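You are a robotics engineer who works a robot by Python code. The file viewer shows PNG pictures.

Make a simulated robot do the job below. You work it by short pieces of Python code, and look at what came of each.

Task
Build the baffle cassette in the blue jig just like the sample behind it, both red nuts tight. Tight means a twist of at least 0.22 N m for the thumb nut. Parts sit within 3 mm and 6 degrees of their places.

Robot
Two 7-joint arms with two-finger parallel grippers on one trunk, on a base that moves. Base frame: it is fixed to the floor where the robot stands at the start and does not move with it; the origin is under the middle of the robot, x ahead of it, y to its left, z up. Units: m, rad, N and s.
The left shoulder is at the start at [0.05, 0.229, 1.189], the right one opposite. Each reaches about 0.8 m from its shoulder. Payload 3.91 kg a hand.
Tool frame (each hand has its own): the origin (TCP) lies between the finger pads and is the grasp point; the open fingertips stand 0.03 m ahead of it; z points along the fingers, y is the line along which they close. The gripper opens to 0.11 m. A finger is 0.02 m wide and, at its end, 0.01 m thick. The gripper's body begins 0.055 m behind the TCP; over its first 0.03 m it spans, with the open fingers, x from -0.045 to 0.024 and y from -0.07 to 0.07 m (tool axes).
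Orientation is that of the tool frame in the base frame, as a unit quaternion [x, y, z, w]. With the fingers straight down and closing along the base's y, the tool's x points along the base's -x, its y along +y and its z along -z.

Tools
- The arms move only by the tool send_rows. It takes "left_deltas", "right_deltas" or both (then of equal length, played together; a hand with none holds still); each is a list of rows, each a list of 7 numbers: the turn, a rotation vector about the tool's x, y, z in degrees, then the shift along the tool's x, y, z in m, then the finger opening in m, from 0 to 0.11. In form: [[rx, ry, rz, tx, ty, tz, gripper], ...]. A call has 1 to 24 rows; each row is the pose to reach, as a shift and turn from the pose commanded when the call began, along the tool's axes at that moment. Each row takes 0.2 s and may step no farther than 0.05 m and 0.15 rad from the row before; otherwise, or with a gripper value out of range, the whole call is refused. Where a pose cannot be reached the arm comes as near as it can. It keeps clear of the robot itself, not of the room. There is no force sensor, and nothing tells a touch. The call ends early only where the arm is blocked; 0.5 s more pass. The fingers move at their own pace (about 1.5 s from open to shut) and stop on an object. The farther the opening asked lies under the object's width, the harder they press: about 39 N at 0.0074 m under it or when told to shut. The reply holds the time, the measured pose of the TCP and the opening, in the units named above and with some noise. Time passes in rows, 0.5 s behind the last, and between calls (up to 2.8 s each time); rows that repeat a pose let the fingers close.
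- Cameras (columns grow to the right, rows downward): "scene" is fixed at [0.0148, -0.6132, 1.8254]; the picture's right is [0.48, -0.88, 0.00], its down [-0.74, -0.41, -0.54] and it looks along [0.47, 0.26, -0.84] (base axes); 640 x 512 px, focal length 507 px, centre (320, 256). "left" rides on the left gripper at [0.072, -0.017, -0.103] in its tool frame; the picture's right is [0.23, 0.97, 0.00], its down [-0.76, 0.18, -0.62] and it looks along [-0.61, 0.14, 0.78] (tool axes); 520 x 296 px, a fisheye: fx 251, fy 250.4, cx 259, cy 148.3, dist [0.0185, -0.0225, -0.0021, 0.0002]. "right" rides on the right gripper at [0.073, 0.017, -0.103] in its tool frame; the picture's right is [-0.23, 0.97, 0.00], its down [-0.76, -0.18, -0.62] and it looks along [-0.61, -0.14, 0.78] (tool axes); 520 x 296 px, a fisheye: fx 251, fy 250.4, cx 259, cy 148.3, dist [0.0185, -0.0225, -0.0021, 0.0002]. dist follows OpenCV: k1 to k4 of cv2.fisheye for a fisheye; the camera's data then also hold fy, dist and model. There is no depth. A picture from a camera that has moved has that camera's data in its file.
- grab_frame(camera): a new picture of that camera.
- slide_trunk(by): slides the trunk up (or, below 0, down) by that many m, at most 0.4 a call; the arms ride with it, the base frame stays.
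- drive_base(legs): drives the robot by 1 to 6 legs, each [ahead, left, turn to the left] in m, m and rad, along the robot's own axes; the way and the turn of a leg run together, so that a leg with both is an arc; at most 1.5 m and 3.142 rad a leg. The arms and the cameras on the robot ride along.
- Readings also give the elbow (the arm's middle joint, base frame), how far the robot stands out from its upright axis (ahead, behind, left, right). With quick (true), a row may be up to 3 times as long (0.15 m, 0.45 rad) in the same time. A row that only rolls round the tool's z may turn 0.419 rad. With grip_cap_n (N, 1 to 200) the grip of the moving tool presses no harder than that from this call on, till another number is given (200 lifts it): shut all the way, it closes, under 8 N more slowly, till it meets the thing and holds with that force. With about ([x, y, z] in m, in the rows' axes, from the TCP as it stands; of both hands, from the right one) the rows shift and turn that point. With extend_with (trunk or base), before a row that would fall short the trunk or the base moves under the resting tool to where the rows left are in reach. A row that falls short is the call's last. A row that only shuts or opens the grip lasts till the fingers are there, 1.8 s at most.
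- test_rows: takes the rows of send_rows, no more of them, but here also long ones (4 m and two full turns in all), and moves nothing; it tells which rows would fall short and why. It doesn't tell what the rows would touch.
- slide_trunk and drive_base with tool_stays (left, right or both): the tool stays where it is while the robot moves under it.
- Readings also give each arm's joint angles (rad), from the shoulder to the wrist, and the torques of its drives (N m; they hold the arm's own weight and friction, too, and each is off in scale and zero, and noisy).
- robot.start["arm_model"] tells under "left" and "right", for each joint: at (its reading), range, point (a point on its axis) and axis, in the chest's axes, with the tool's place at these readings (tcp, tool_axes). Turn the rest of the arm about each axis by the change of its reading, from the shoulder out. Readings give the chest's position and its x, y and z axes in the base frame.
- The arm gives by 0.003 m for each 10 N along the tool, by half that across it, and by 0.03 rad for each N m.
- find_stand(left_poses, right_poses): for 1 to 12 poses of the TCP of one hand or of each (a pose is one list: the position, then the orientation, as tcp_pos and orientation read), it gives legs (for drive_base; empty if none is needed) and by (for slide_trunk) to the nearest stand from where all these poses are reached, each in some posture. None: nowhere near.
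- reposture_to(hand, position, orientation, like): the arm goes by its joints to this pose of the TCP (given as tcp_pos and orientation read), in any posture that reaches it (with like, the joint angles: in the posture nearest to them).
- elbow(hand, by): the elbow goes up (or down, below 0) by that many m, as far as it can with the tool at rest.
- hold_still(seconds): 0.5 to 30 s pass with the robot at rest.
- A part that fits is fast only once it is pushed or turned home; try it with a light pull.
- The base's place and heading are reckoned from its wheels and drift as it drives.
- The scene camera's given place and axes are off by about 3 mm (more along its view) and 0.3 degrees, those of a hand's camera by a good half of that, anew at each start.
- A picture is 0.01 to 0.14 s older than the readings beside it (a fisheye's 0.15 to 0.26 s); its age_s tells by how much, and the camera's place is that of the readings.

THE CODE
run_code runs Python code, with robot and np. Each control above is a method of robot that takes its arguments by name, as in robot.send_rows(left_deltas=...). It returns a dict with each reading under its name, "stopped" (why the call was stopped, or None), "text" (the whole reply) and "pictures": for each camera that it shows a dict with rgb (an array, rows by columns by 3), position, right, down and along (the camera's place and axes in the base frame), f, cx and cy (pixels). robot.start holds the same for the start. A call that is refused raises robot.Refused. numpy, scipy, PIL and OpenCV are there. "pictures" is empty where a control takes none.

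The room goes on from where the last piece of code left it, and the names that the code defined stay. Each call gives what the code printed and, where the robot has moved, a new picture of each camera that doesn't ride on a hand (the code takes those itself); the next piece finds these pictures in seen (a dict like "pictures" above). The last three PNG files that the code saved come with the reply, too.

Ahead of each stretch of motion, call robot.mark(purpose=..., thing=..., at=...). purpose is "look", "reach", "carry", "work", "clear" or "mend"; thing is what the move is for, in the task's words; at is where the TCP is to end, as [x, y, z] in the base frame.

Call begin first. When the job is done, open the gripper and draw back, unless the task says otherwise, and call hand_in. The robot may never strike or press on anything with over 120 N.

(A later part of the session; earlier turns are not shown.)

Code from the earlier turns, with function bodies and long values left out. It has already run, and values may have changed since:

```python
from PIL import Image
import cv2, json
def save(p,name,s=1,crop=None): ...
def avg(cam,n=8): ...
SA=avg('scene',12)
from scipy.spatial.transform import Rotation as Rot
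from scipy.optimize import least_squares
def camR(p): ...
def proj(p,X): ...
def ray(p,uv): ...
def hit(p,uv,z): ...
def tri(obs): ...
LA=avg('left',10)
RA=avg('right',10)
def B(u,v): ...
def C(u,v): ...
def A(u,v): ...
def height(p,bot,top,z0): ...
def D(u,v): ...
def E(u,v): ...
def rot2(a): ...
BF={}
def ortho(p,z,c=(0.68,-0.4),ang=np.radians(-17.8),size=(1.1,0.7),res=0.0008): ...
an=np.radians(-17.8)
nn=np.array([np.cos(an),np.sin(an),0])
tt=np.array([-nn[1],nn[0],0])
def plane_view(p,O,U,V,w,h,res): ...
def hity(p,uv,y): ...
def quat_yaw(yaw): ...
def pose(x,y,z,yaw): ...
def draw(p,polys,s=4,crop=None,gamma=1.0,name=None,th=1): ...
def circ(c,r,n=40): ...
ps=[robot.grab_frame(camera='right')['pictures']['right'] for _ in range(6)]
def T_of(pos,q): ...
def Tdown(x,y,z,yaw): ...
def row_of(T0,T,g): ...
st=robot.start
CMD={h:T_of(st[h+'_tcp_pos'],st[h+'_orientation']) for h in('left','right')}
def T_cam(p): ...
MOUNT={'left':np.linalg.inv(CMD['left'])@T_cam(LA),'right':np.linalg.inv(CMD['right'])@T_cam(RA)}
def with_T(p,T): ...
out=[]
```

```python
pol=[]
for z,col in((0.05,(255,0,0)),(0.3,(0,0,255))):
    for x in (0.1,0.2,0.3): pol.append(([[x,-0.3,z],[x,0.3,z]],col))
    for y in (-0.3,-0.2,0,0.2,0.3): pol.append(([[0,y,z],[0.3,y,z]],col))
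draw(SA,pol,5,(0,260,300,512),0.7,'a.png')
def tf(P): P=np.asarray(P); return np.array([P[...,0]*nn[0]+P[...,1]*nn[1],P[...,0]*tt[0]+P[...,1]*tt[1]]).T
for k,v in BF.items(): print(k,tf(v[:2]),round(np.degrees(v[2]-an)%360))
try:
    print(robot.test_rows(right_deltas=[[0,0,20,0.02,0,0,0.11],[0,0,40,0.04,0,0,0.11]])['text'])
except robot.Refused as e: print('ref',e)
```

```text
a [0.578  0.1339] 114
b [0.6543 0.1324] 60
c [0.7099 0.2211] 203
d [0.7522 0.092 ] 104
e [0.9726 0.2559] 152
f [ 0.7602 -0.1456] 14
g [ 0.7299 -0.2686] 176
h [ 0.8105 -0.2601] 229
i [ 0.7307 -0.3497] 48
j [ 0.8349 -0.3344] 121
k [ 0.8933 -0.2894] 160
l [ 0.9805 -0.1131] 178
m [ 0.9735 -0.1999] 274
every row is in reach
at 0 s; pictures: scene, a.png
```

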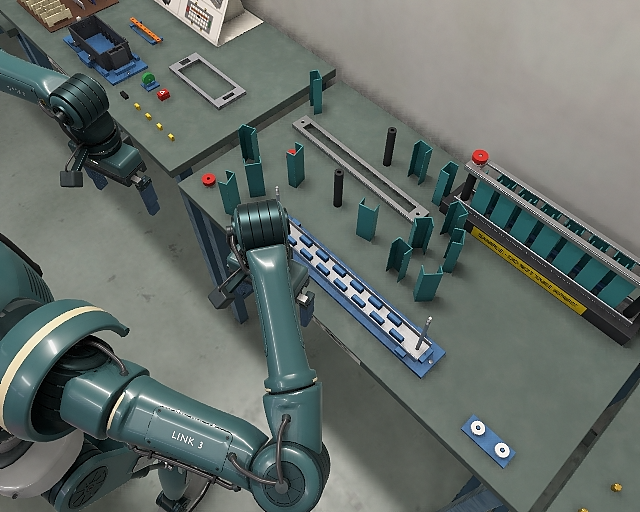

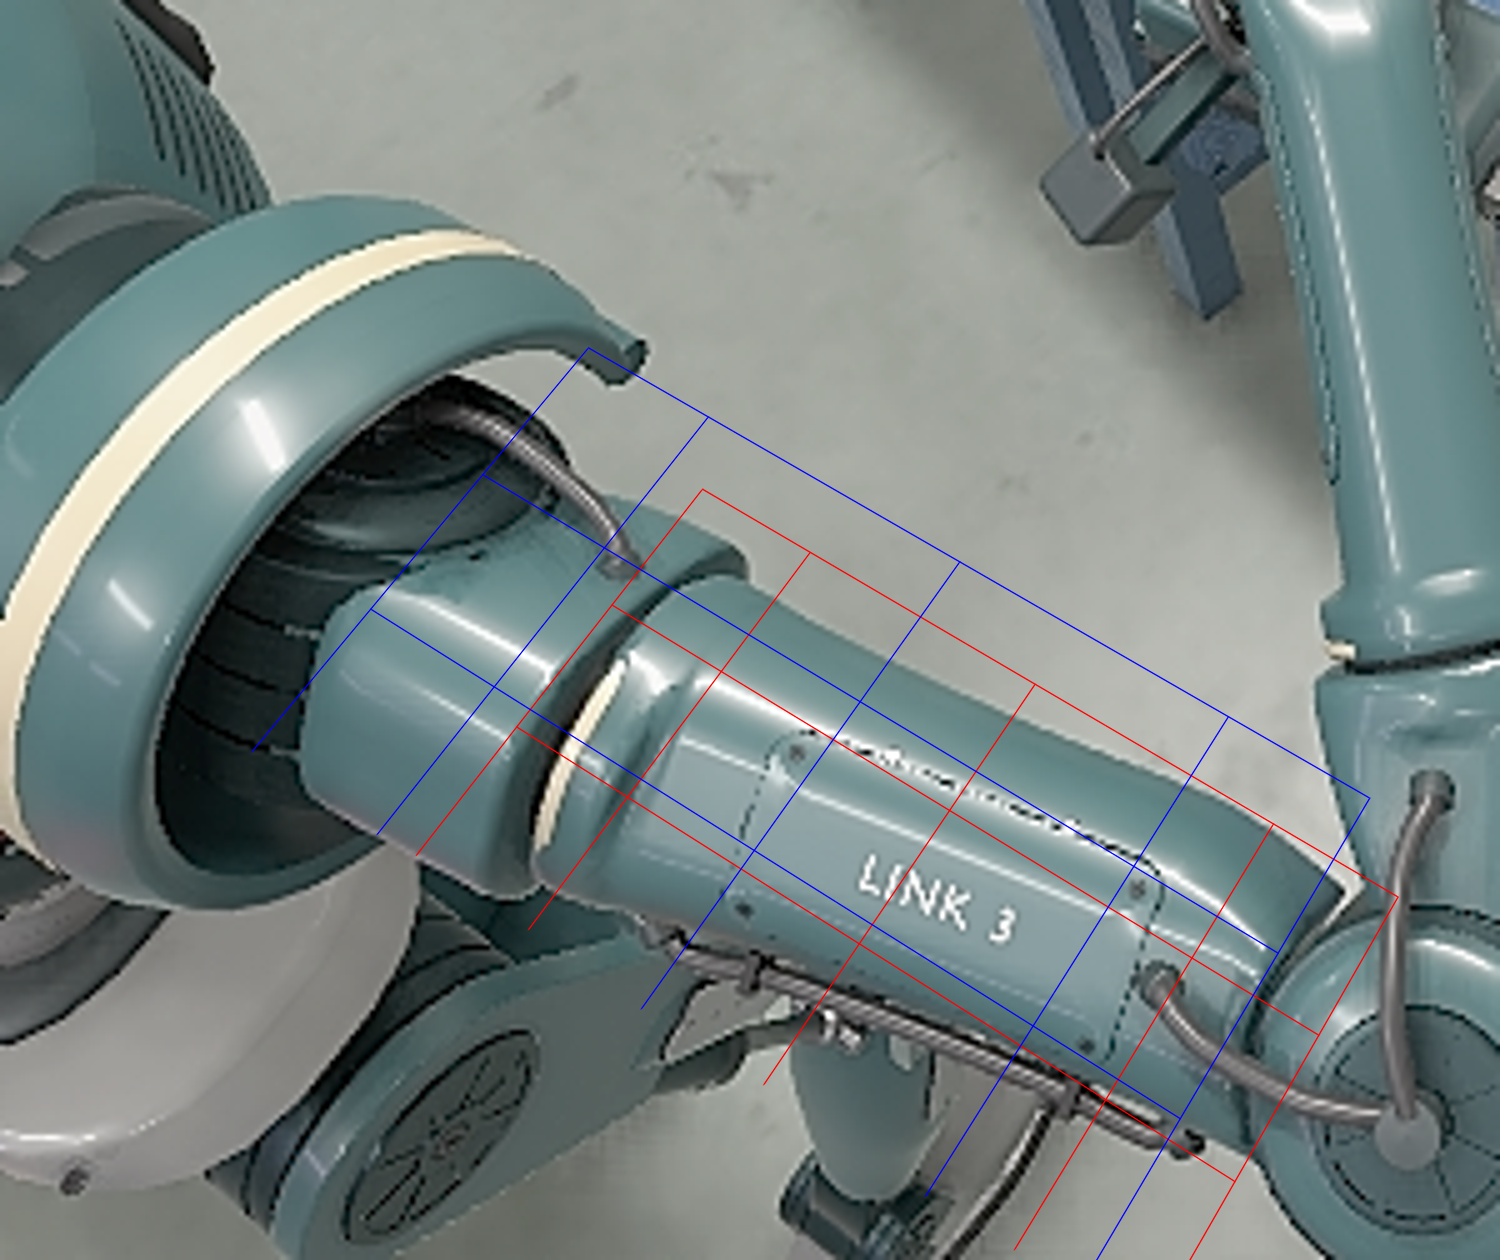

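```python
def W(n,t,z=0.): return nn*n+tt*t+np.array([0,0,z])
def leg_to(cur,goal):
    th=goal[2]-cur[2]; d=rot2(-cur[2])@(np.array(goal[:2])-cur[:2])
    if abs(th)>1e-4:
        V=np.array([[np.sin(th),-(1-np.cos(th))],[1-np.cos(th),np.sin(th)]])/th; d=np.linalg.solve(V,d)
    return [float(d[0]),float(d[1]),float(th)]
g=W(0.265,-0.12); leg=leg_to(np.array([0,0,0.]),[g[0],g[1],an]); print(leg)
robot.mark(purpose='reach',thing='baffles and jig',at=[float(v) for v in W(0.57,-0.493,1.12)])
r=robot.drive_base(legs=[leg]); print(r['text'])
LAST=r
L1=avg('left',6);R1=avg('right',6)
save(L1,'l.png',3);save(R1,'r.png',3)
```

```text
[0.24422507465374566, -0.16019688447547642, -0.31066860685499065]
time: 2.4
left_tcp_pos: [0.5335, -0.3368, 1.1446]
left_orientation: [0.156, 0.988, 0.0, 0.001]
left_gripper_width: 0.1101
left_joint angles: [1.941, 0.168, -1.487, 1.726, -1.187, 1.653, -1.552]
left_joint torques: [15.63, 2.73, 6.14, -2.41, 0.01, 0.04, 0.15]
left_elbow: [0.6116, -0.0491, 1.3016]
right_tcp_pos: [0.3855, -0.6424, 1.1216]
right_orientation: [0.157, 0.988, 0.0, -0.001]
right_gripper_width: 0.1099
right_joint angles: [0.862, 1.477, -0.367, 2.185, -1.319, 2.009, -2.414]
right_joint torques: [5.97, 4.43, 4.47, -1.0, 0.01, 0.02, -0.01]
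right_elbow: [0.1329, -0.7335, 1.181]
trunk travel left (down, up): [-0.409, 0.094]
robot x, y, heading: [0.2126, -0.1946, -0.314]
stands out: [0.408, 0.295, 0.309, 0.602]
chest position: [0.2118, -0.1937, 1.1893]
chest axes: [[0.9512, -0.3085, -0.0003], [0.3085, 0.9512, 0.0003], [0.0002, -0.0003, 1.0]]
at 2 s; pictures: scene, l.png, r.png
```

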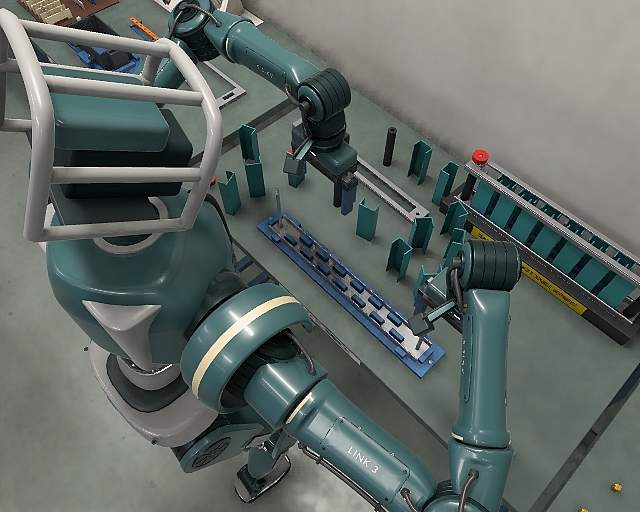

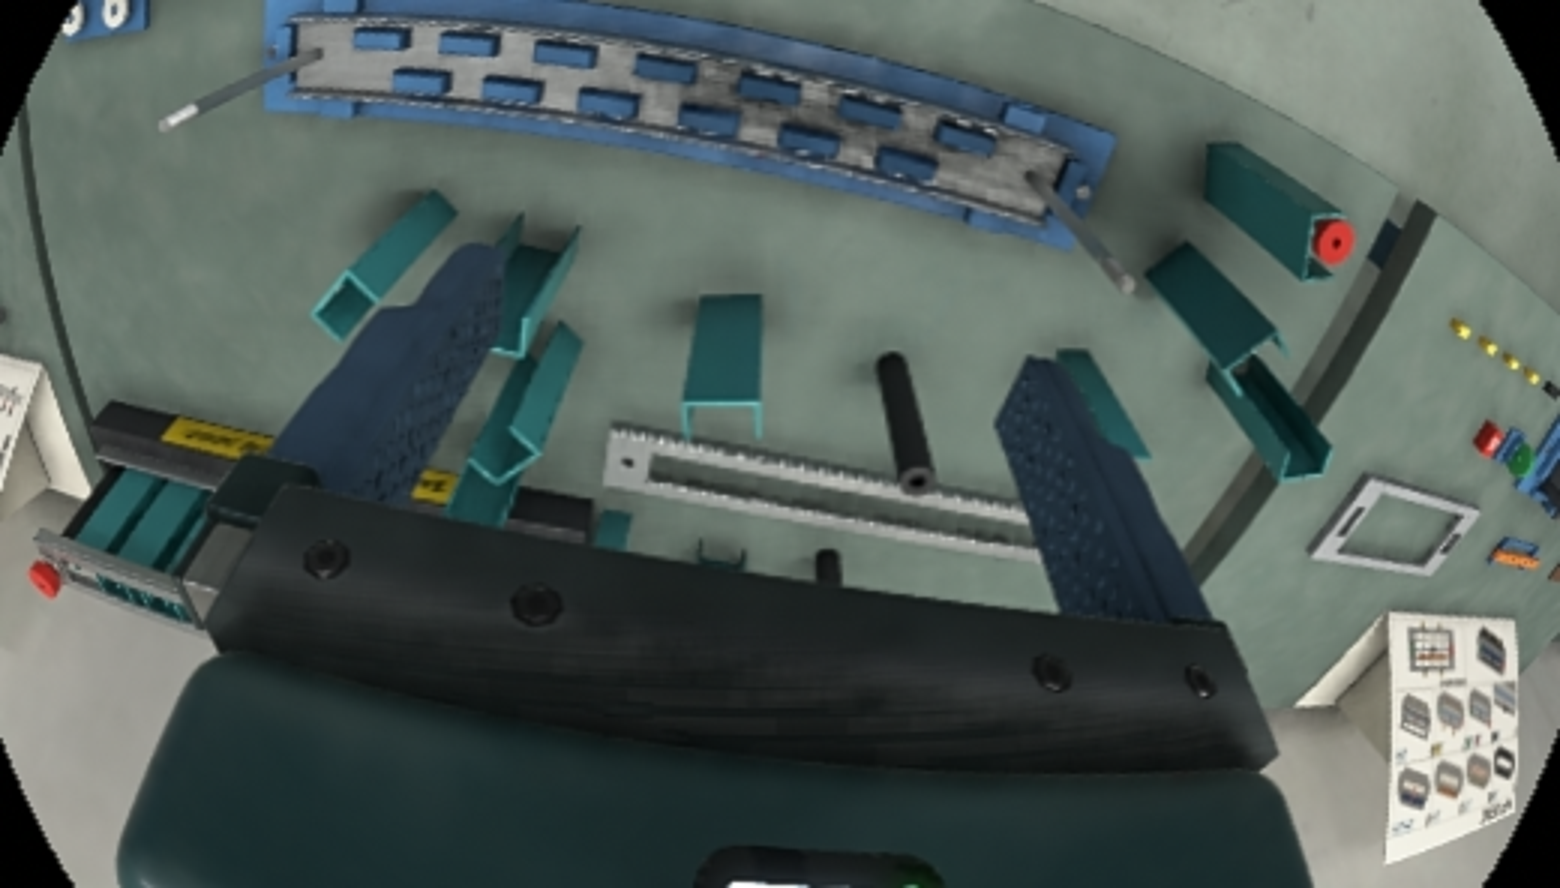

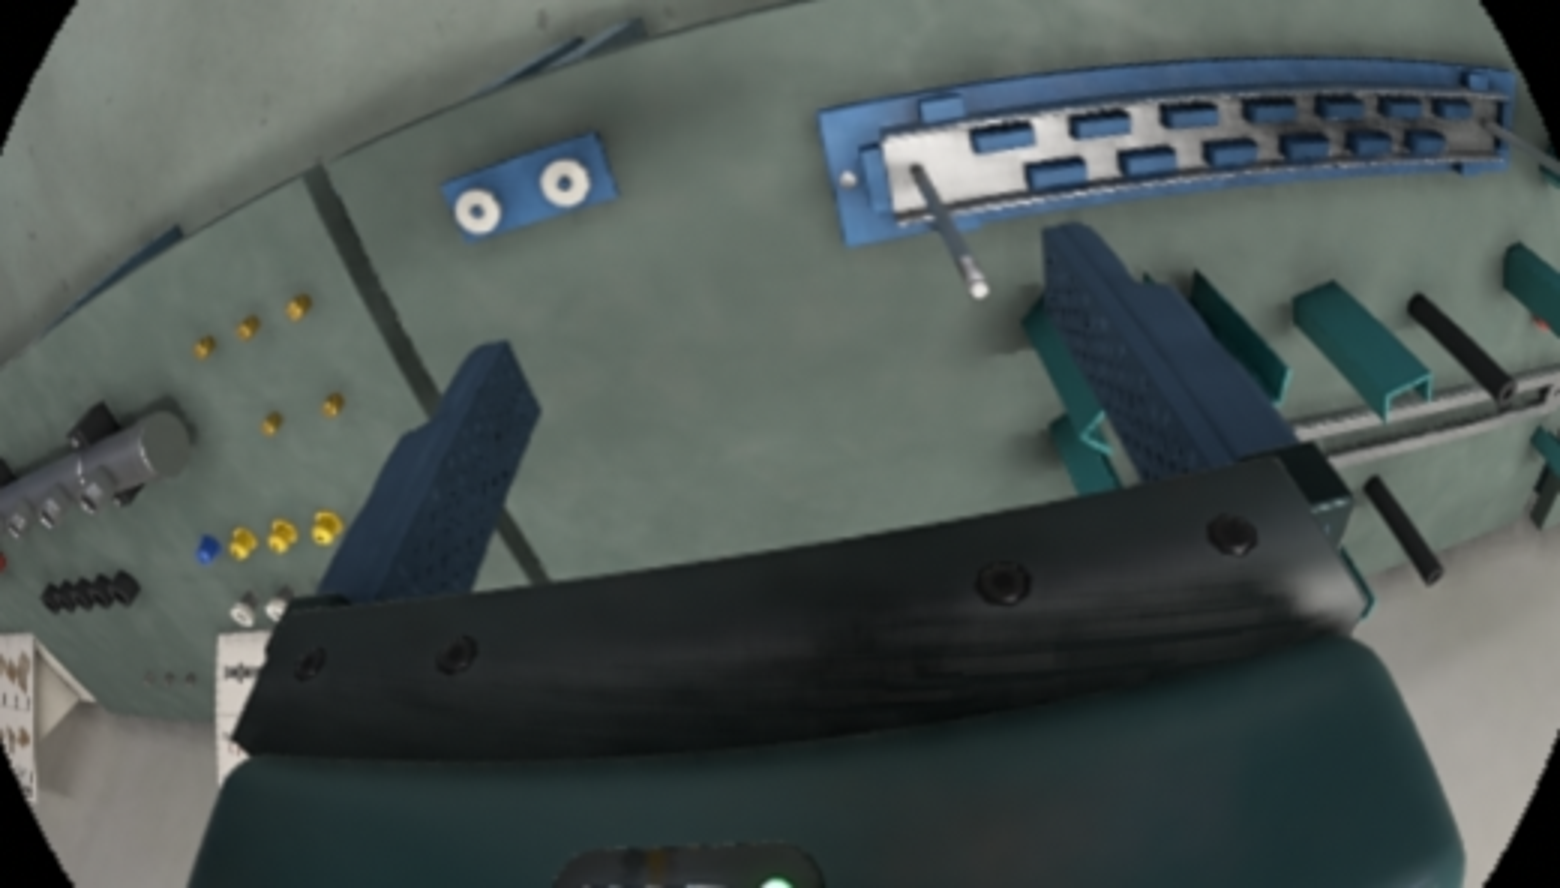

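```python
SB=avg('scene',10)
def grid_zoom(p,crop,s,name,step=10,gamma=0.8):
    im=draw(p,[],s,crop,gamma)
    for x in range(int(np.ceil(crop[0]/step))*step,crop[2],step):
        u=int((x-crop[0])*s); im[:8,u]=255; cv2.putText(im,str(x),(u+2,20),0,0.4,(255,255,0),1)
    for y in range(int(np.ceil(crop[1]/step))*step,crop[3],step):
        v=int((y-crop[1])*s); im[v,:8]=255; cv2.putText(im,str(y),(10,v+4),0,0.4,(255,255,0),1)
    Image.fromarray(im).save(name)
save(L1,'a.png',8,(40,0,240,170)); save(L1,'b.png',8,(260,20,460,180)); save(R1,'c.png',7,(260,10,520,150))
```

```text
at 2 s; pictures: a.png, b.png, c.png
```

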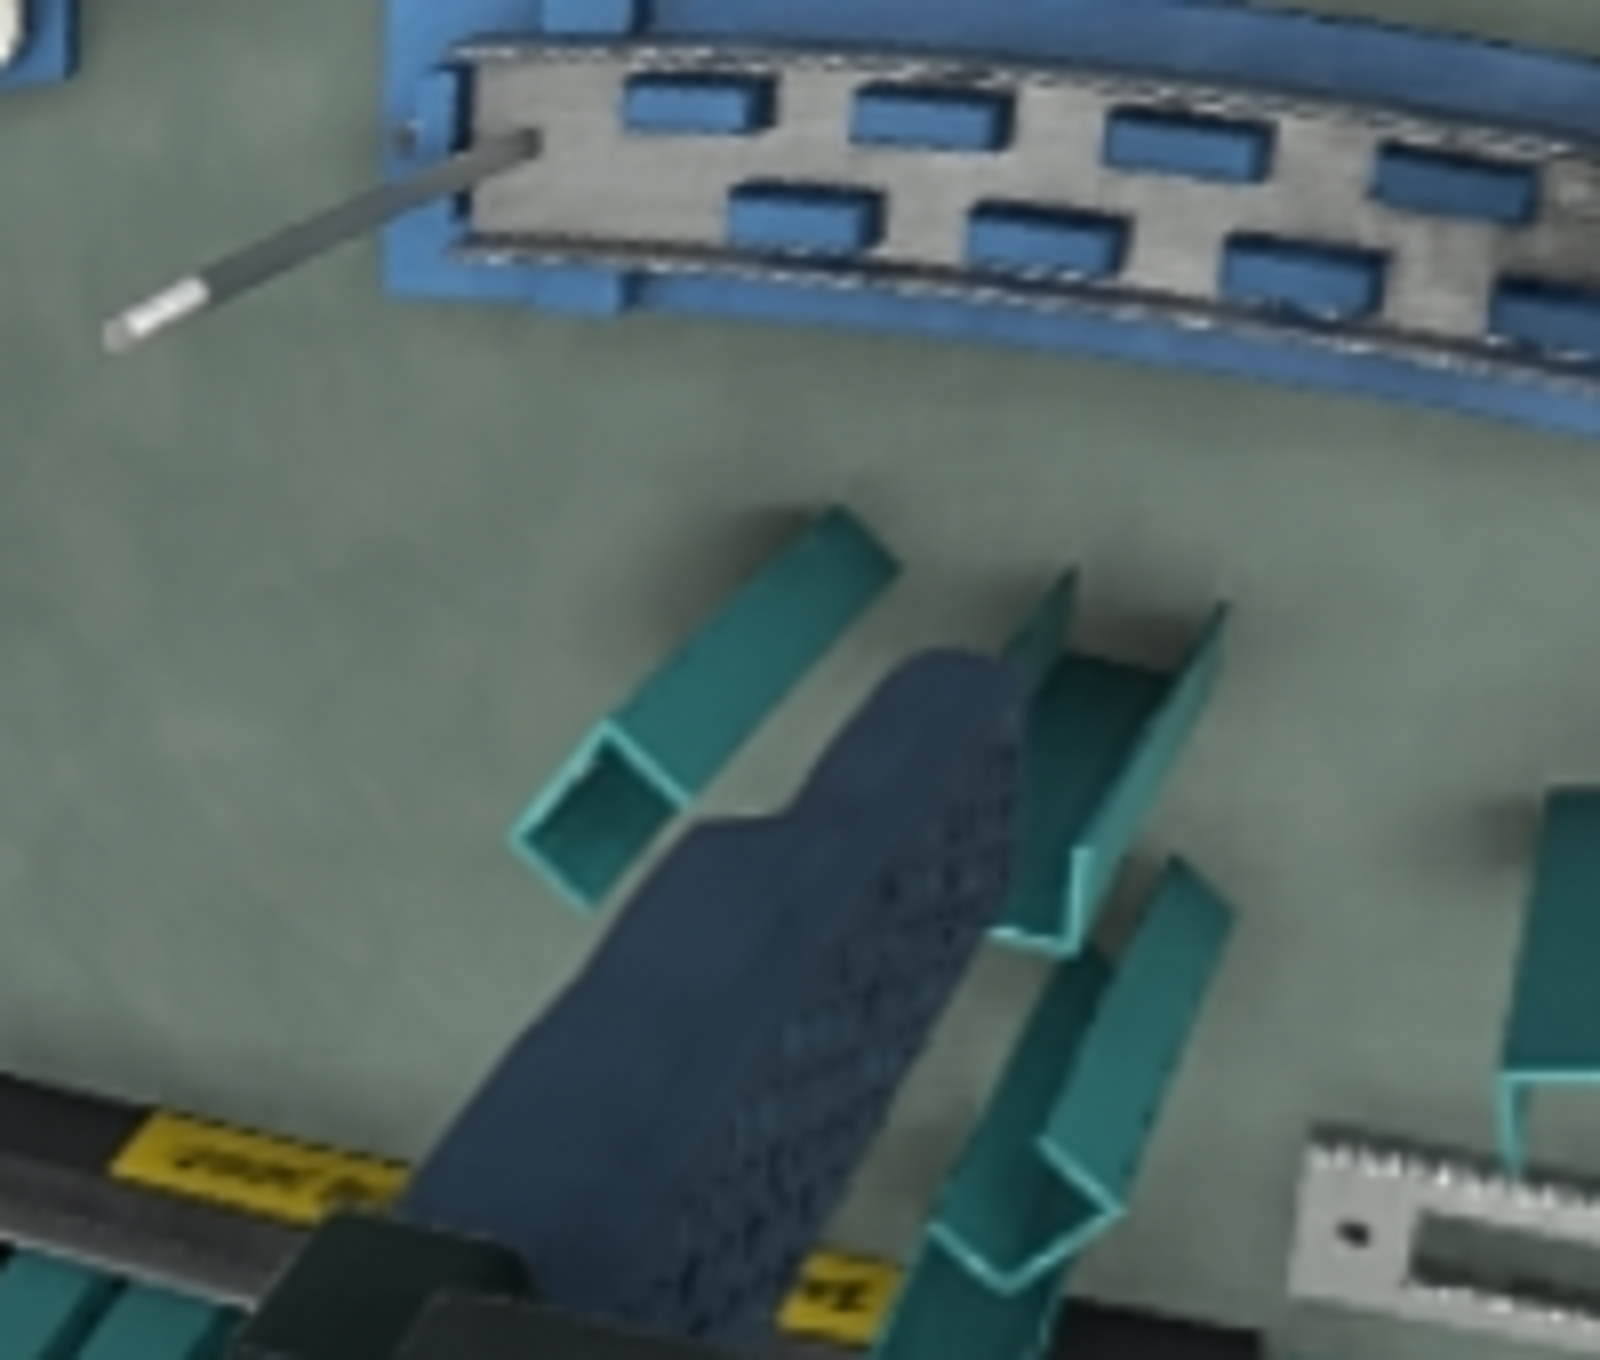

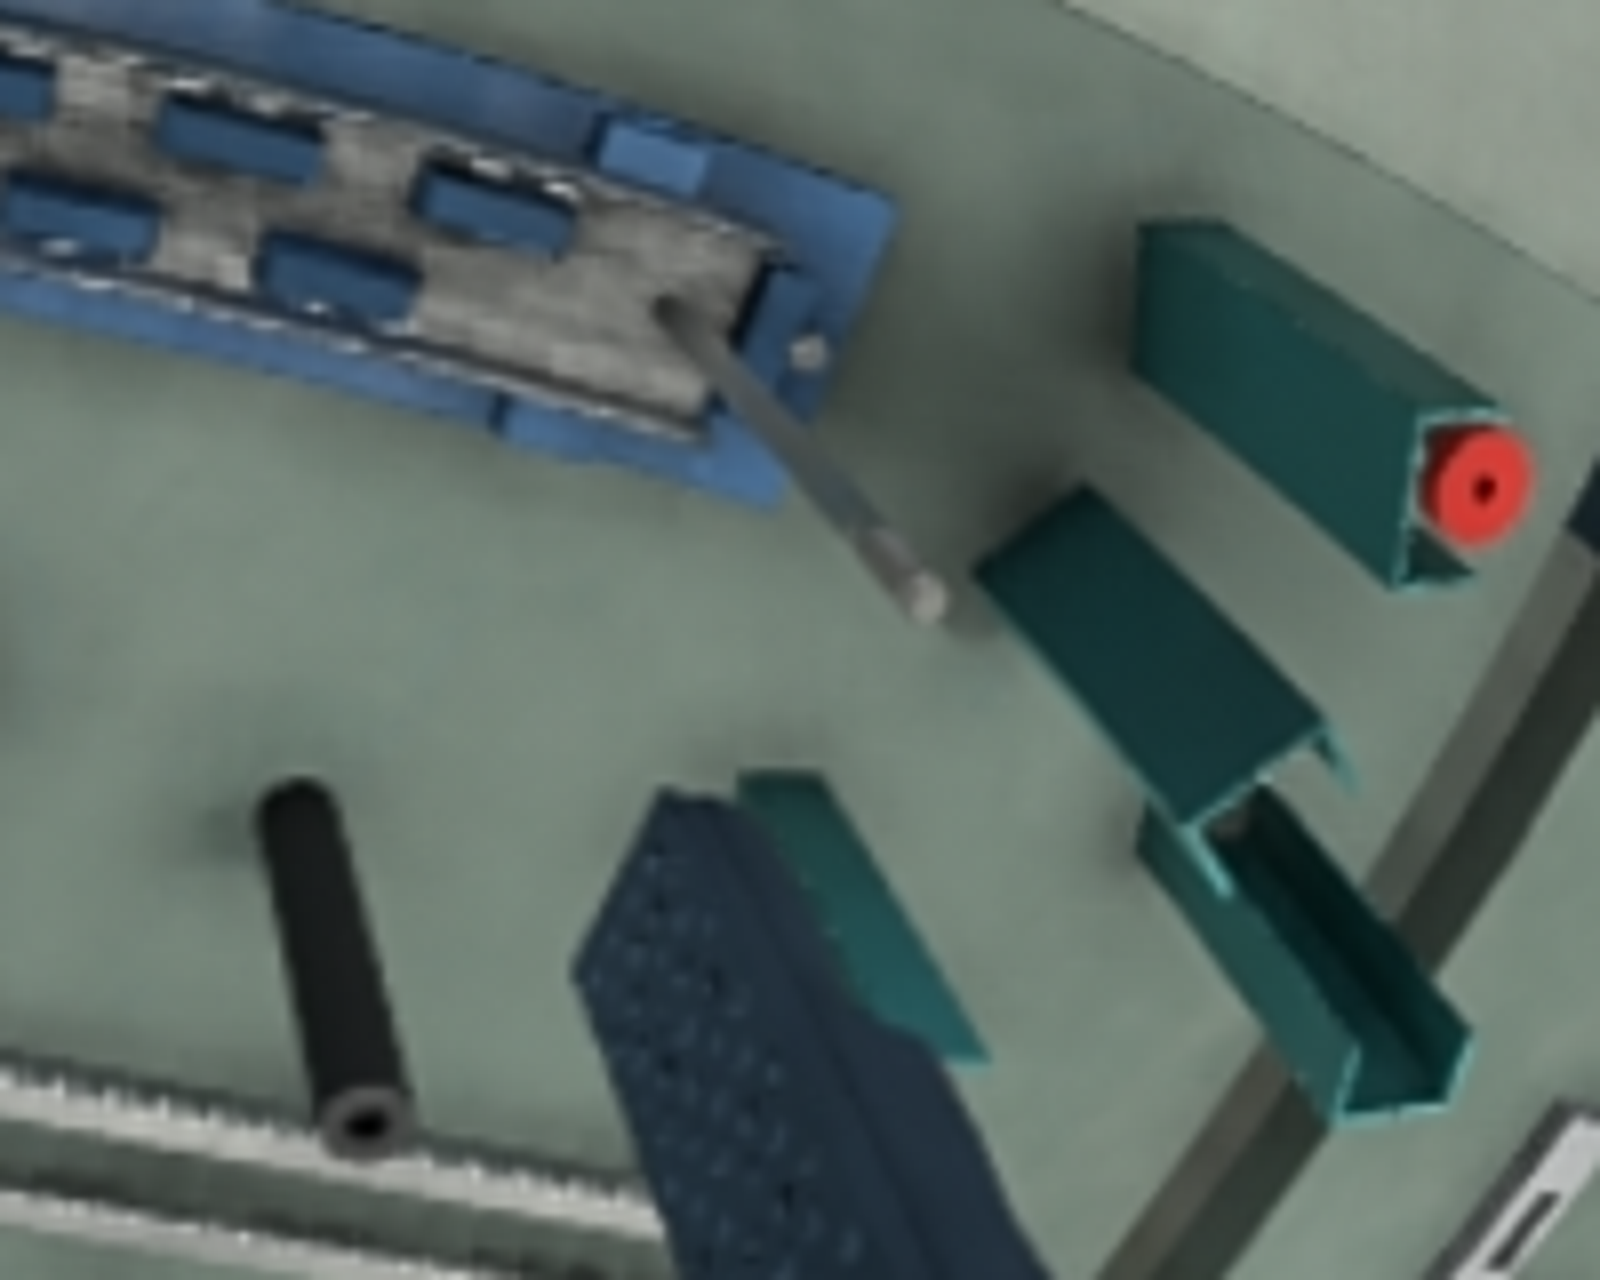

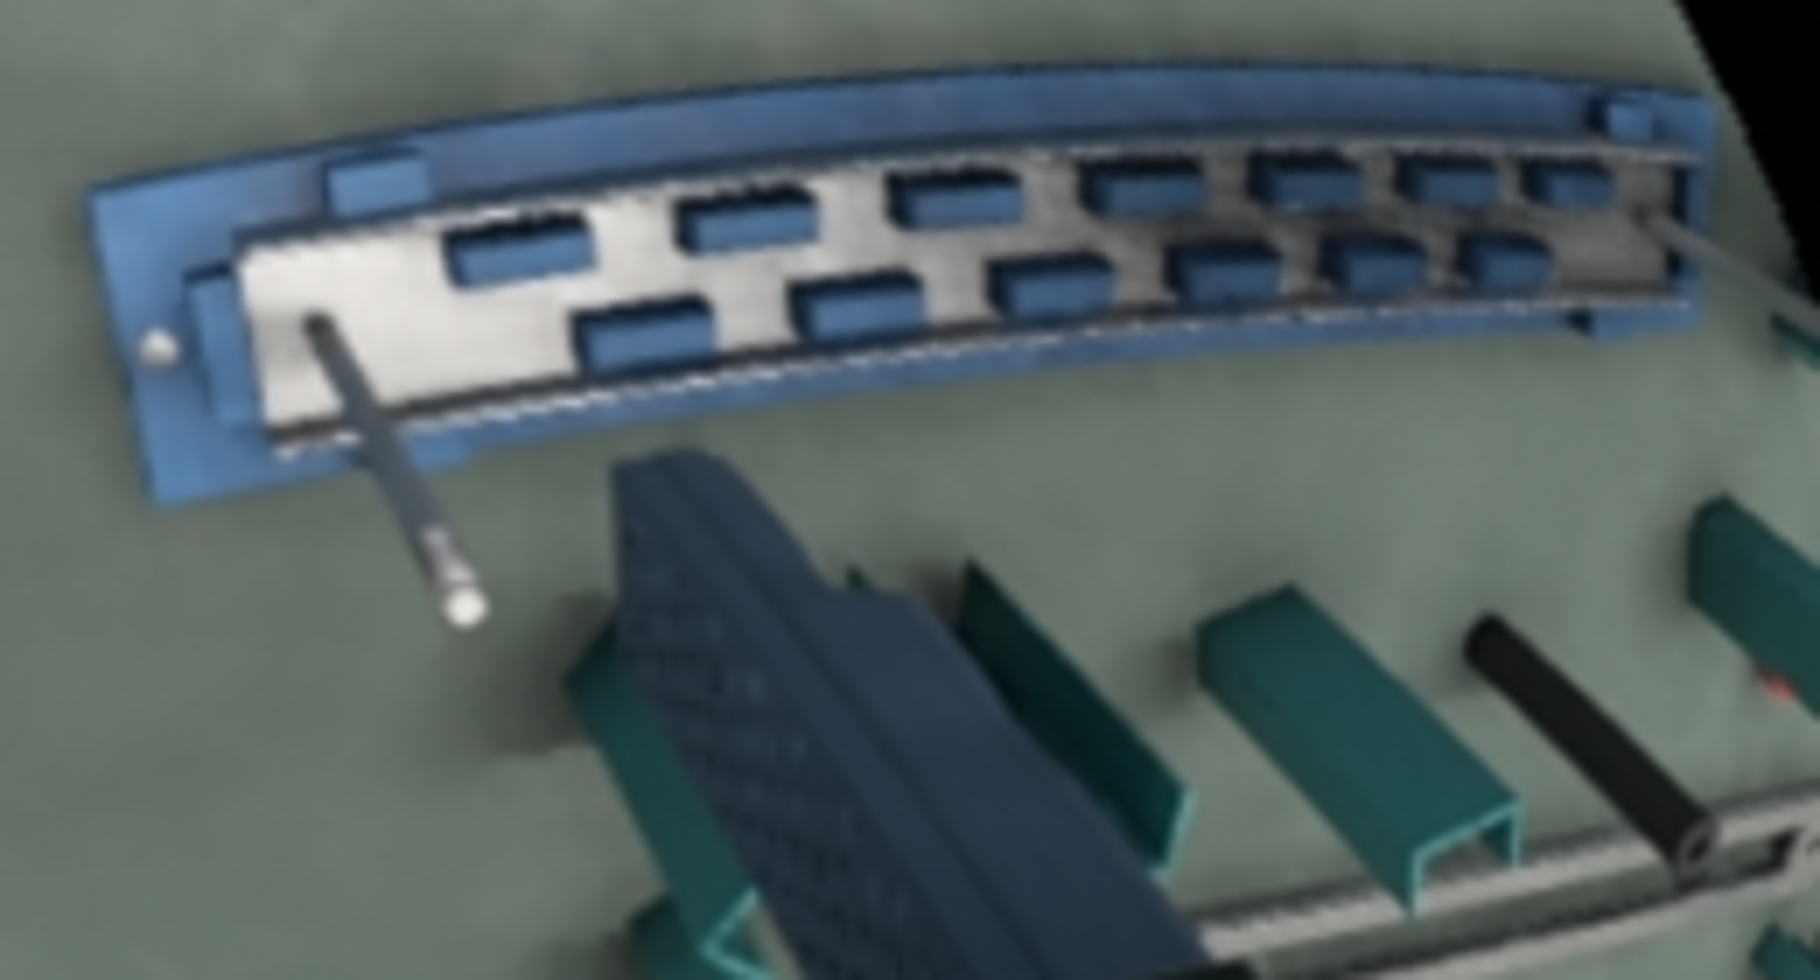

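```python
save(SB,'a.png',12,(245,175,355,285)); save(R1,'b.png',14,(135,30,225,95)); save(SB,'c.png',12,(350,285,460,390))
```

```text
at 2 s; pictures: a.png, b.png, c.png
```

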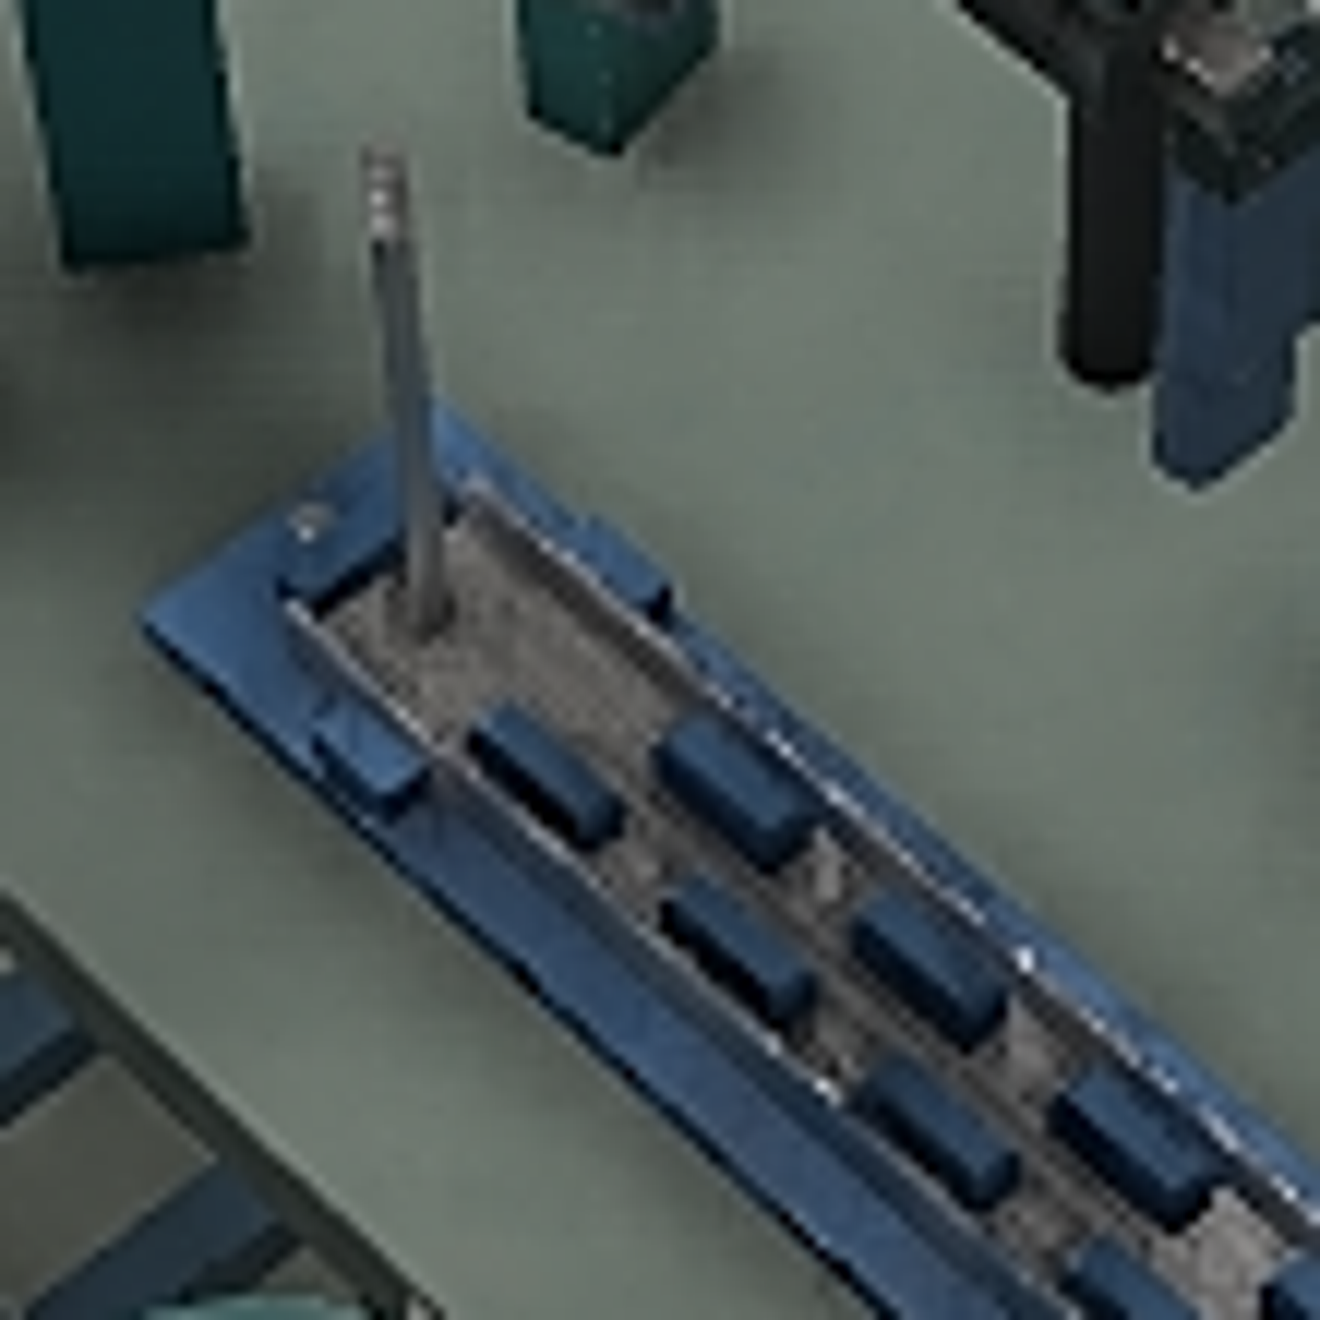

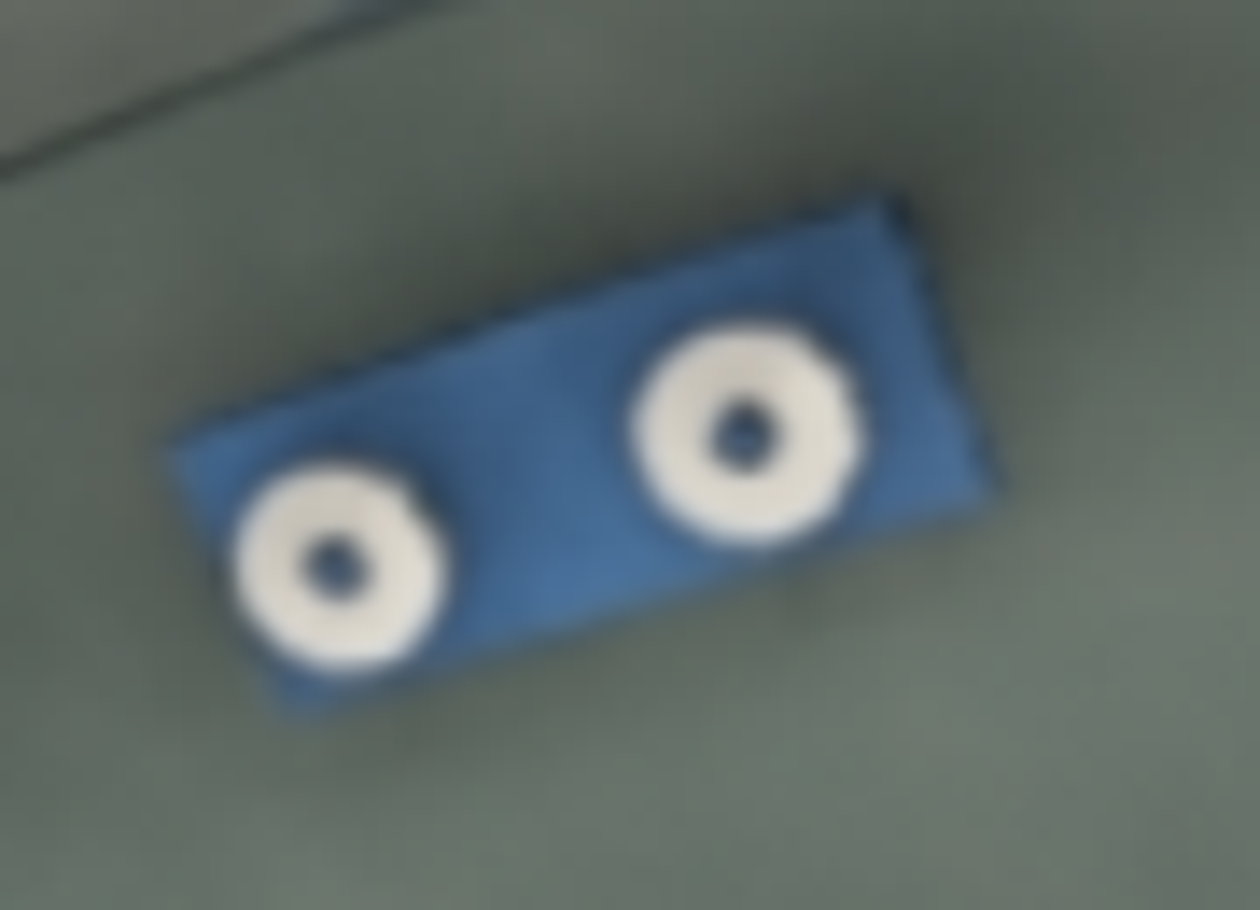

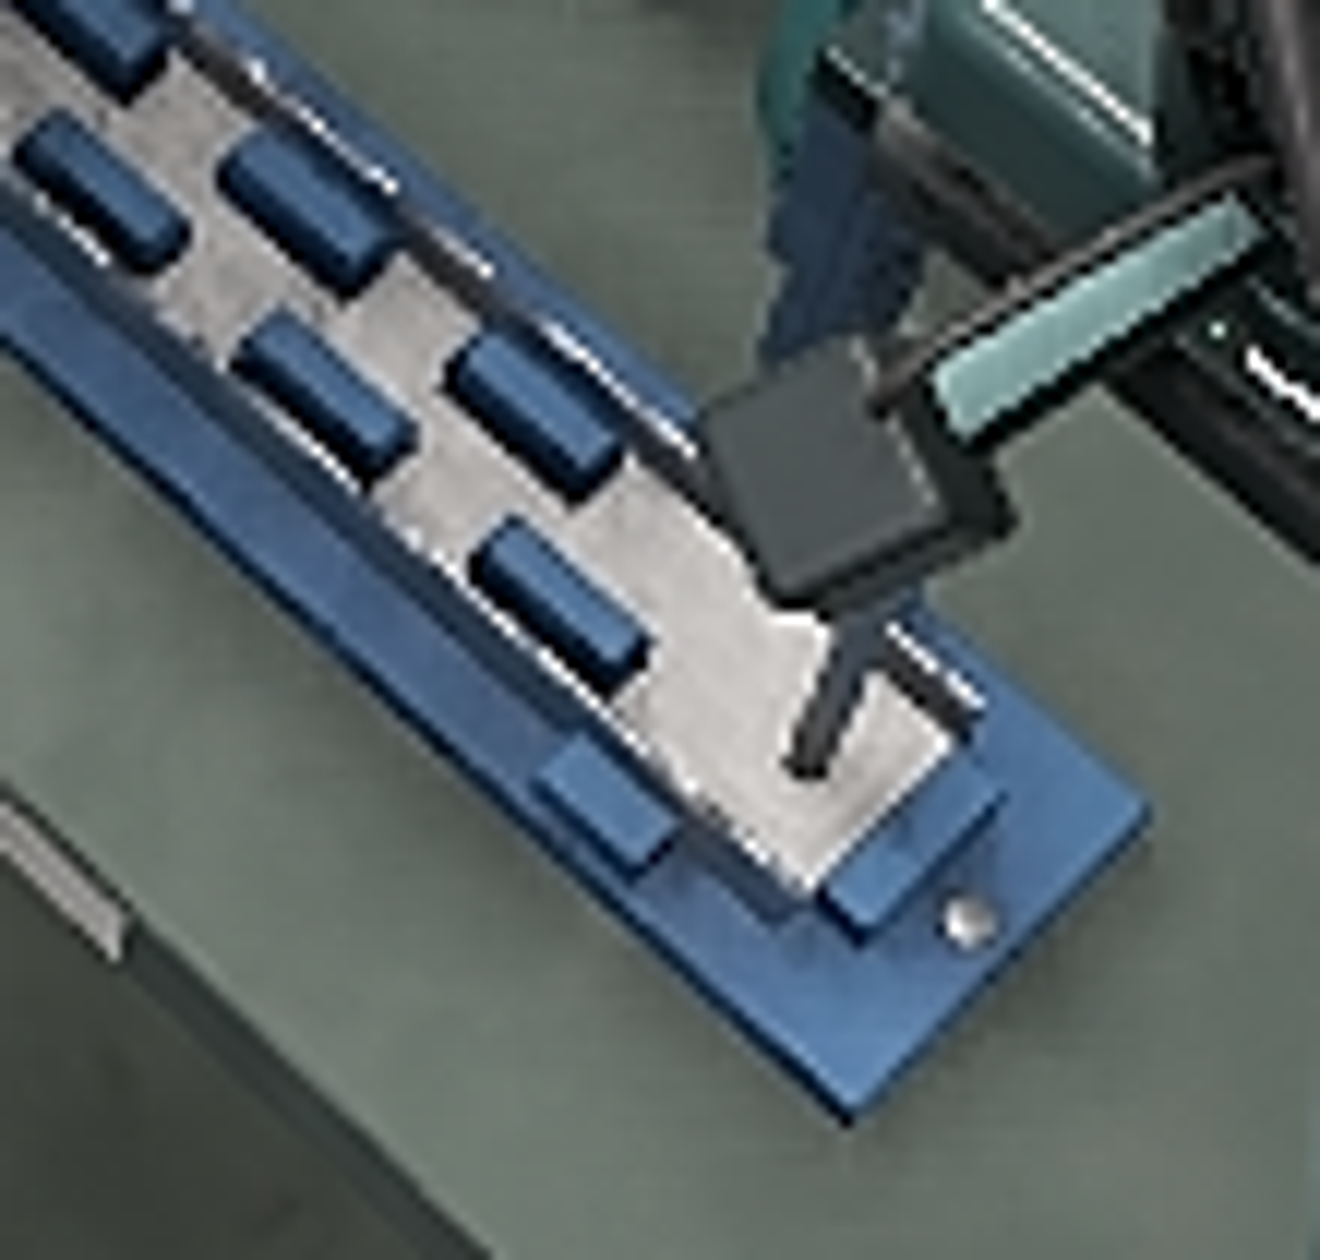

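```python
FB=np.eye(4); FB[:3,:3]=Rot.from_euler('z',-an).as_matrix(); BFm=np.linalg.inv(FB)   # base -> bench frame F
def se3(v):
    T=np.eye(4);T[:3,:3]=Rot.from_rotvec(v[3:6]).as_matrix();T[:3,3]=v[:3];return T
def vec(T): return np.r_[T[:3,3],Rot.from_matrix(T[:3,:3]).as_rotvec()]
def reading(r,h): return FB@T_of(r[h+'_tcp_pos'],r[h+'_orientation'])
# nominal mounts from the camera data and the readings
print(np.linalg.inv(reading(LAST,'left'))@FB@T_cam(L1)); print(np.linalg.inv(reading(LAST,'right'))@FB@T_cam(R1))
def nominal(sg):
    al=np.array([-0.0723,sg*0.017,0.103]); 
    return al
M0={}
for h,a,b in(('left',LA,L1),('right',RA,R1)):
    Ta=np.linalg.inv(reading(robot.start,h))@FB@T_cam(a); Tb=np.linalg.inv(reading(LAST,h))@FB@T_cam(b)
    M0[h]=Ta@se3(vec(np.linalg.inv(Ta)@Tb)/2); print(h,vec(np.linalg.inv(Ta)@Tb))
def Z(o,s): return lambda u,v: np.array([o[0]+u/s,o[1]+v/s])
sa=Z((245,175),12); sc=Z((350,285),12); la=Z((40,0),8); lb=Z((260,20),8); rc=Z((260,10),7); rb=Z((135,30),14); l0=Z((0,20),6); r0=Z((130,70),5); sw=Z((450,400),12)
OBS={
'jFR':dict(S=sc(848,1105),R1=rc(91,200),L0=l0(60,130),R0=r0(66,243)),
'jBR':dict(S=sc(1150,808),R1=rc(157,508),L1=la(387,297)),
'jFL':dict(S=sa(140,612),R1=rc(1718,105),L1=lb(898,208),L0=l0(1126,624)),
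'jBL':dict(S=sa(440,400),L1=lb(777,508),L0=l0(1050,781),R1=rc(1695,328)),
'scR':dict(S=sc(968,920),R1=rc(157,349),L1=la(405,137)),
'scL':dict(S=sa(308,520),L1=lb(808,352),L0=l0(1062,696)),
'sbR':dict(S=sc(808,762),R1=rc(318,323),L1=la(530,143)),
'sbL':dict(S=sa(428,618),L1=lb(665,307),L0=l0(963,662),R1=rc(1640,220)),
'stR':dict(S=C(1050,1038),R1=rc(465,606),L1=la(117,335)),
'stL':dict(S=B(609,928),L1=lb(928,600)),
'nut1':dict(S=B(129,863),L1=lb(1484,487),L0=np.array([267.5,163.5]),R0=r0(1632,378)),
'sp1':dict(S=B(1043,820),L1=lb(367,1123),R1=rc(1694,843)),
'fhR':dict(S=D(477,1037),L1=la(1353,1233)),
'w1':dict(S=sw(337,333),R1=rb(745,435),R0=np.array([85.5,119])),
'w2':dict(S=sw(629,601),R1=rb(337,567),R0=np.array([67.5,118.5])),
'i1':dict(S=E(790,845),L1=la(605,730),R1=rc(708,947),L0=l0(35,658)),
'i2':dict(S=E(973,836),L1=la(518,840)),
'f1':dict(S=E(146,138),R1=rc(1516,803),L1=np.array([759/3,403/3])),
'f2':dict(S=E(294,211),R1=rc(1416,852),L1=la(1505,1078)),
'g2':dict(S=E(546,472),L1=la(1070,948),R1=rc(1172,868),L0=l0(222,783)),
'a1':dict(S=B(250,905),L1=lb(1422,417),L0=l0(1277,894)),
'a2':dict(S=B(310,825),L1=lb(1398,587),L0=l0(1278,985)),
'b1':dict(S=B(387,771),L1=lb(1322,730)),
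'b2':dict(S=B(494,752),L1=lb(1188,828)),
'c2':dict(S=B(371,486),L1=lb(1448,1103)),
'h1':dict(S=E(697,283),L1=la(1118,1213)),
'h2':dict(S=E(868,276),L1=la(1008,1288)),
}
PIC=dict(S=(SA,None,0),L0=(LA,'left',0),R0=(RA,'right',0),L1=(L1,'left',1),R1=(R1,'right',1))
TCP={k:(FB@T_cam(p)@np.linalg.inv(M0[h]) if h else FB@T_cam(p)) for k,(p,h,s) in PIC.items()}
names=list(OBS)
X0=np.array([tri([(with_T(PIC[k][0],FB@T_cam(PIC[k][0])),uv) for k,uv in OBS[n].items()])[0] for n in names])
def cams(x):
    od=se3([x[18],x[19],0,0,0,x[20]]); o={}
    for i,(k,(p,h,s)) in enumerate(PIC.items()):
        if h is None: T=od@TCP[k]@se3(x[0:6])
        else: T=(od if s==0 else np.eye(4))@TCP[k]@se3(x[21+6*i:27+6*i])@M0[h]@se3(x[6:12] if h=='left' else x[12:18])
        o[k]=with_T(p,T)
    return o
sig=np.r_[[.003,.003,.006,.005,.005,.005],[.002,.002,.004,.003,.003,.003]*2,[.01,.01,.01],[.0006]*3+[.001]*3,([.0006]*3+[.001]*3)*4]
NP=len(sig)
def res(x):
    c=cams(x); X=x[NP:].reshape(-1,3); r=[x[:NP]/sig]
    for n,P in zip(names,X):
        for k,uv in OBS[n].items(): r.append((proj(c[k],P)-uv)/0.3)
    zz=[X[names.index(n),2] for n in names if len(n)==2 and n[0] in 'ifgabch']; r.append((np.array(zz)-np.mean(zz))/0.0003)
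    zz=[X[names.index(n),2] for n in names if n[0]=='j']; r.append((np.array(zz)-np.mean(zz))/0.0003)
    return np.concatenate(r)
sol=least_squares(res,np.r_[np.zeros(NP),X0.ravel()],loss='soft_l1',x_scale=0.001)
x=sol.x; print('scene',x[:6],'\nL',x[6:12],'\nR',x[12:18],'\nod',x[18:21]); c=cams(x)
for n,P in zip(names,x[NP:].reshape(-1,3)): print(n,P,{k:np.round(proj(c[k],P)-uv,1).tolist() for k,uv in OBS[n].items()})
for h,v in(('left',x[6:12]),('right',x[12:18])): print(h,(M0[h]@se3(v))[:3,3])
BA1=x.copy(); CAM1=c
```

```text
[[ 0.2279 -0.7632 -0.6046  0.0723]
 [ 0.9737  0.1769  0.1437 -0.0175]
 [-0.0028 -0.6215  0.7834 -0.104 ]
 [ 0.      0.      0.      1.    ]]
[[-0.2267 -0.7612 -0.6077  0.0733]
 [ 0.974  -0.178  -0.1404  0.018 ]
 [-0.0013 -0.6237  0.7817 -0.1031]
 [ 0.      0.      0.      1.    ]]
left [-0.0003 -0.0003 -0.0016  0.0017  0.0027  0.0019]
right [ 0.     -0.0002 -0.001  -0.0007  0.0027  0.0005]
scene [ 0.0031  0.0006 -0.0007 -0.0047  0.0016 -0.001 ] 
L [ 0.     -0.0017 -0.0032  0.0009  0.      0.0031] 
R [ 0.0022  0.001   0.0009 -0.0017 -0.0008 -0.001 ] 
od [ 0.0028  0.0022 -0.003 ]
jFR [ 0.5885 -0.4745  0.8309] {'S': [0.4, -0.1], 'R1': [0.2, -0.1], 'L0': [-0.3, -0.2], 'R0': [-0.0, -0.1]}
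jBR [ 0.6669 -0.4754  0.8309] {'S': [0.1, -0.3], 'R1': [-0.2, -0.2], 'L1': [0.1, -0.0]}
jFL [0.5874 0.0437 0.8309] {'S': [-0.2, -0.2], 'R1': [-0.8, -0.3], 'L1': [0.1, 0.0], 'L0': [-0.4, 0.2]}
jBL [0.6661 0.0432 0.831 ] {'S': [-0.5, -0.2], 'L1': [-0.6, 0.1], 'L0': [0.1, -0.0], 'R1': [-0.2, -0.1]}
scR [ 0.626  -0.4675  0.8344] {'S': [-0.1, 0.1], 'R1': [0.0, 0.0], 'L1': [-0.0, 0.0]}
scL [0.626  0.0349 0.8331] {'S': [0.3, 0.2], 'L1': [0.1, -0.2], 'L0': [0.1, 0.5]}
sbR [ 0.6268 -0.4301  0.8361] {'S': [-0.3, 0.2], 'R1': [0.0, 0.2], 'L1': [-0.0, 0.0]}
sbL [ 0.6264 -0.0028  0.8367] {'S': [0.5, 0.3], 'L1': [0.3, 0.3], 'L0': [-0.1, -0.0], 'R1': [0.0, -0.4]}
stR [ 0.6268 -0.4298  0.9814] {'S': [-0.0, 0.1], 'R1': [0.0, 0.0], 'L1': [-0.0, 0.0]}
stL [ 0.6244 -0.0055  0.9854] {'S': [-0.0, -0.0], 'L1': [-0.0, -0.0]}
nut1 [0.589  0.2352 0.8422] {'S': [-0.1, 0.1], 'L1': [-0.0, -0.1], 'L0': [0.0, 1.0], 'R0': [-0.1, -0.0]}
sp1 [ 0.7805 -0.0394  0.9414] {'S': [0.1, 0.2], 'L1': [0.2, -0.2], 'R1': [0.0, 0.7]}
fhR [ 0.8916 -0.2037  0.8395] {'S': [-0.1, 0.3], 'L1': [0.0, 0.2]}
w1 [ 0.5876 -0.6146  0.8403] {'S': [-0.0, 0.0], 'R1': [0.0, 0.0], 'R0': [-0.0, -0.0]}
w2 [ 0.5878 -0.6703  0.8398] {'S': [-0.1, 0.1], 'R1': [-0.0, 0.0], 'R0': [0.1, 0.1]}
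i1 [ 0.7163 -0.3545  0.9415] {'S': [2.1, -0.0], 'L1': [-1.1, 1.1], 'R1': [13.3, -15.5], 'L0': [2.9, -4.6]}
i2 [ 0.7417 -0.3755  0.9415] {'S': [-0.1, -0.1], 'L1': [-0.1, 0.0]}
f1 [ 0.7487 -0.1359  0.9414] {'S': [-0.1, -0.1], 'R1': [0.3, 0.2], 'L1': [-0.1, -0.1]}
f2 [ 0.7575 -0.1723  0.9415] {'S': [-0.1, -0.0], 'R1': [0.0, 0.3], 'L1': [-0.0, -0.1]}
g2 [ 0.745  -0.2569  0.9416] {'S': [-0.2, 0.2], 'L1': [0.2, -0.2], 'R1': [-0.7, 0.2], 'L0': [0.1, 0.8]}
a1 [0.5691 0.1112 0.9416] {'S': [0.5, -0.1], 'L1': [0.1, 0.1], 'L0': [0.1, -0.5]}
a2 [0.6034 0.1261 0.9416] {'S': [-0.3, -0.2], 'L1': [-0.1, 0.2], 'L0': [-0.0, -0.6]}
b1 [0.6376 0.1266 0.9415] {'S': [0.1, -0.2], 'L1': [0.0, -0.1]}
b2 [0.6683 0.1075 0.9415] {'S': [0.2, 0.3], 'L1': [0.3, 0.1]}
c2 [0.7172 0.236  0.9415] {'S': [-0.4, -0.1], 'L1': [-0.5, -0.0]}
h1 [ 0.8076 -0.2458  0.9415] {'S': [0.1, -0.3], 'L1': [0.0, -0.3]}
h2 [ 0.8352 -0.2702  0.9415] {'S': [-0.1, -0.0], 'L1': [-0.1, 0.1]}
left [ 0.075  -0.0179 -0.105 ]
right [ 0.0712  0.0197 -0.1027]
at 2 s; pictures: none, as the robot has not moved
```

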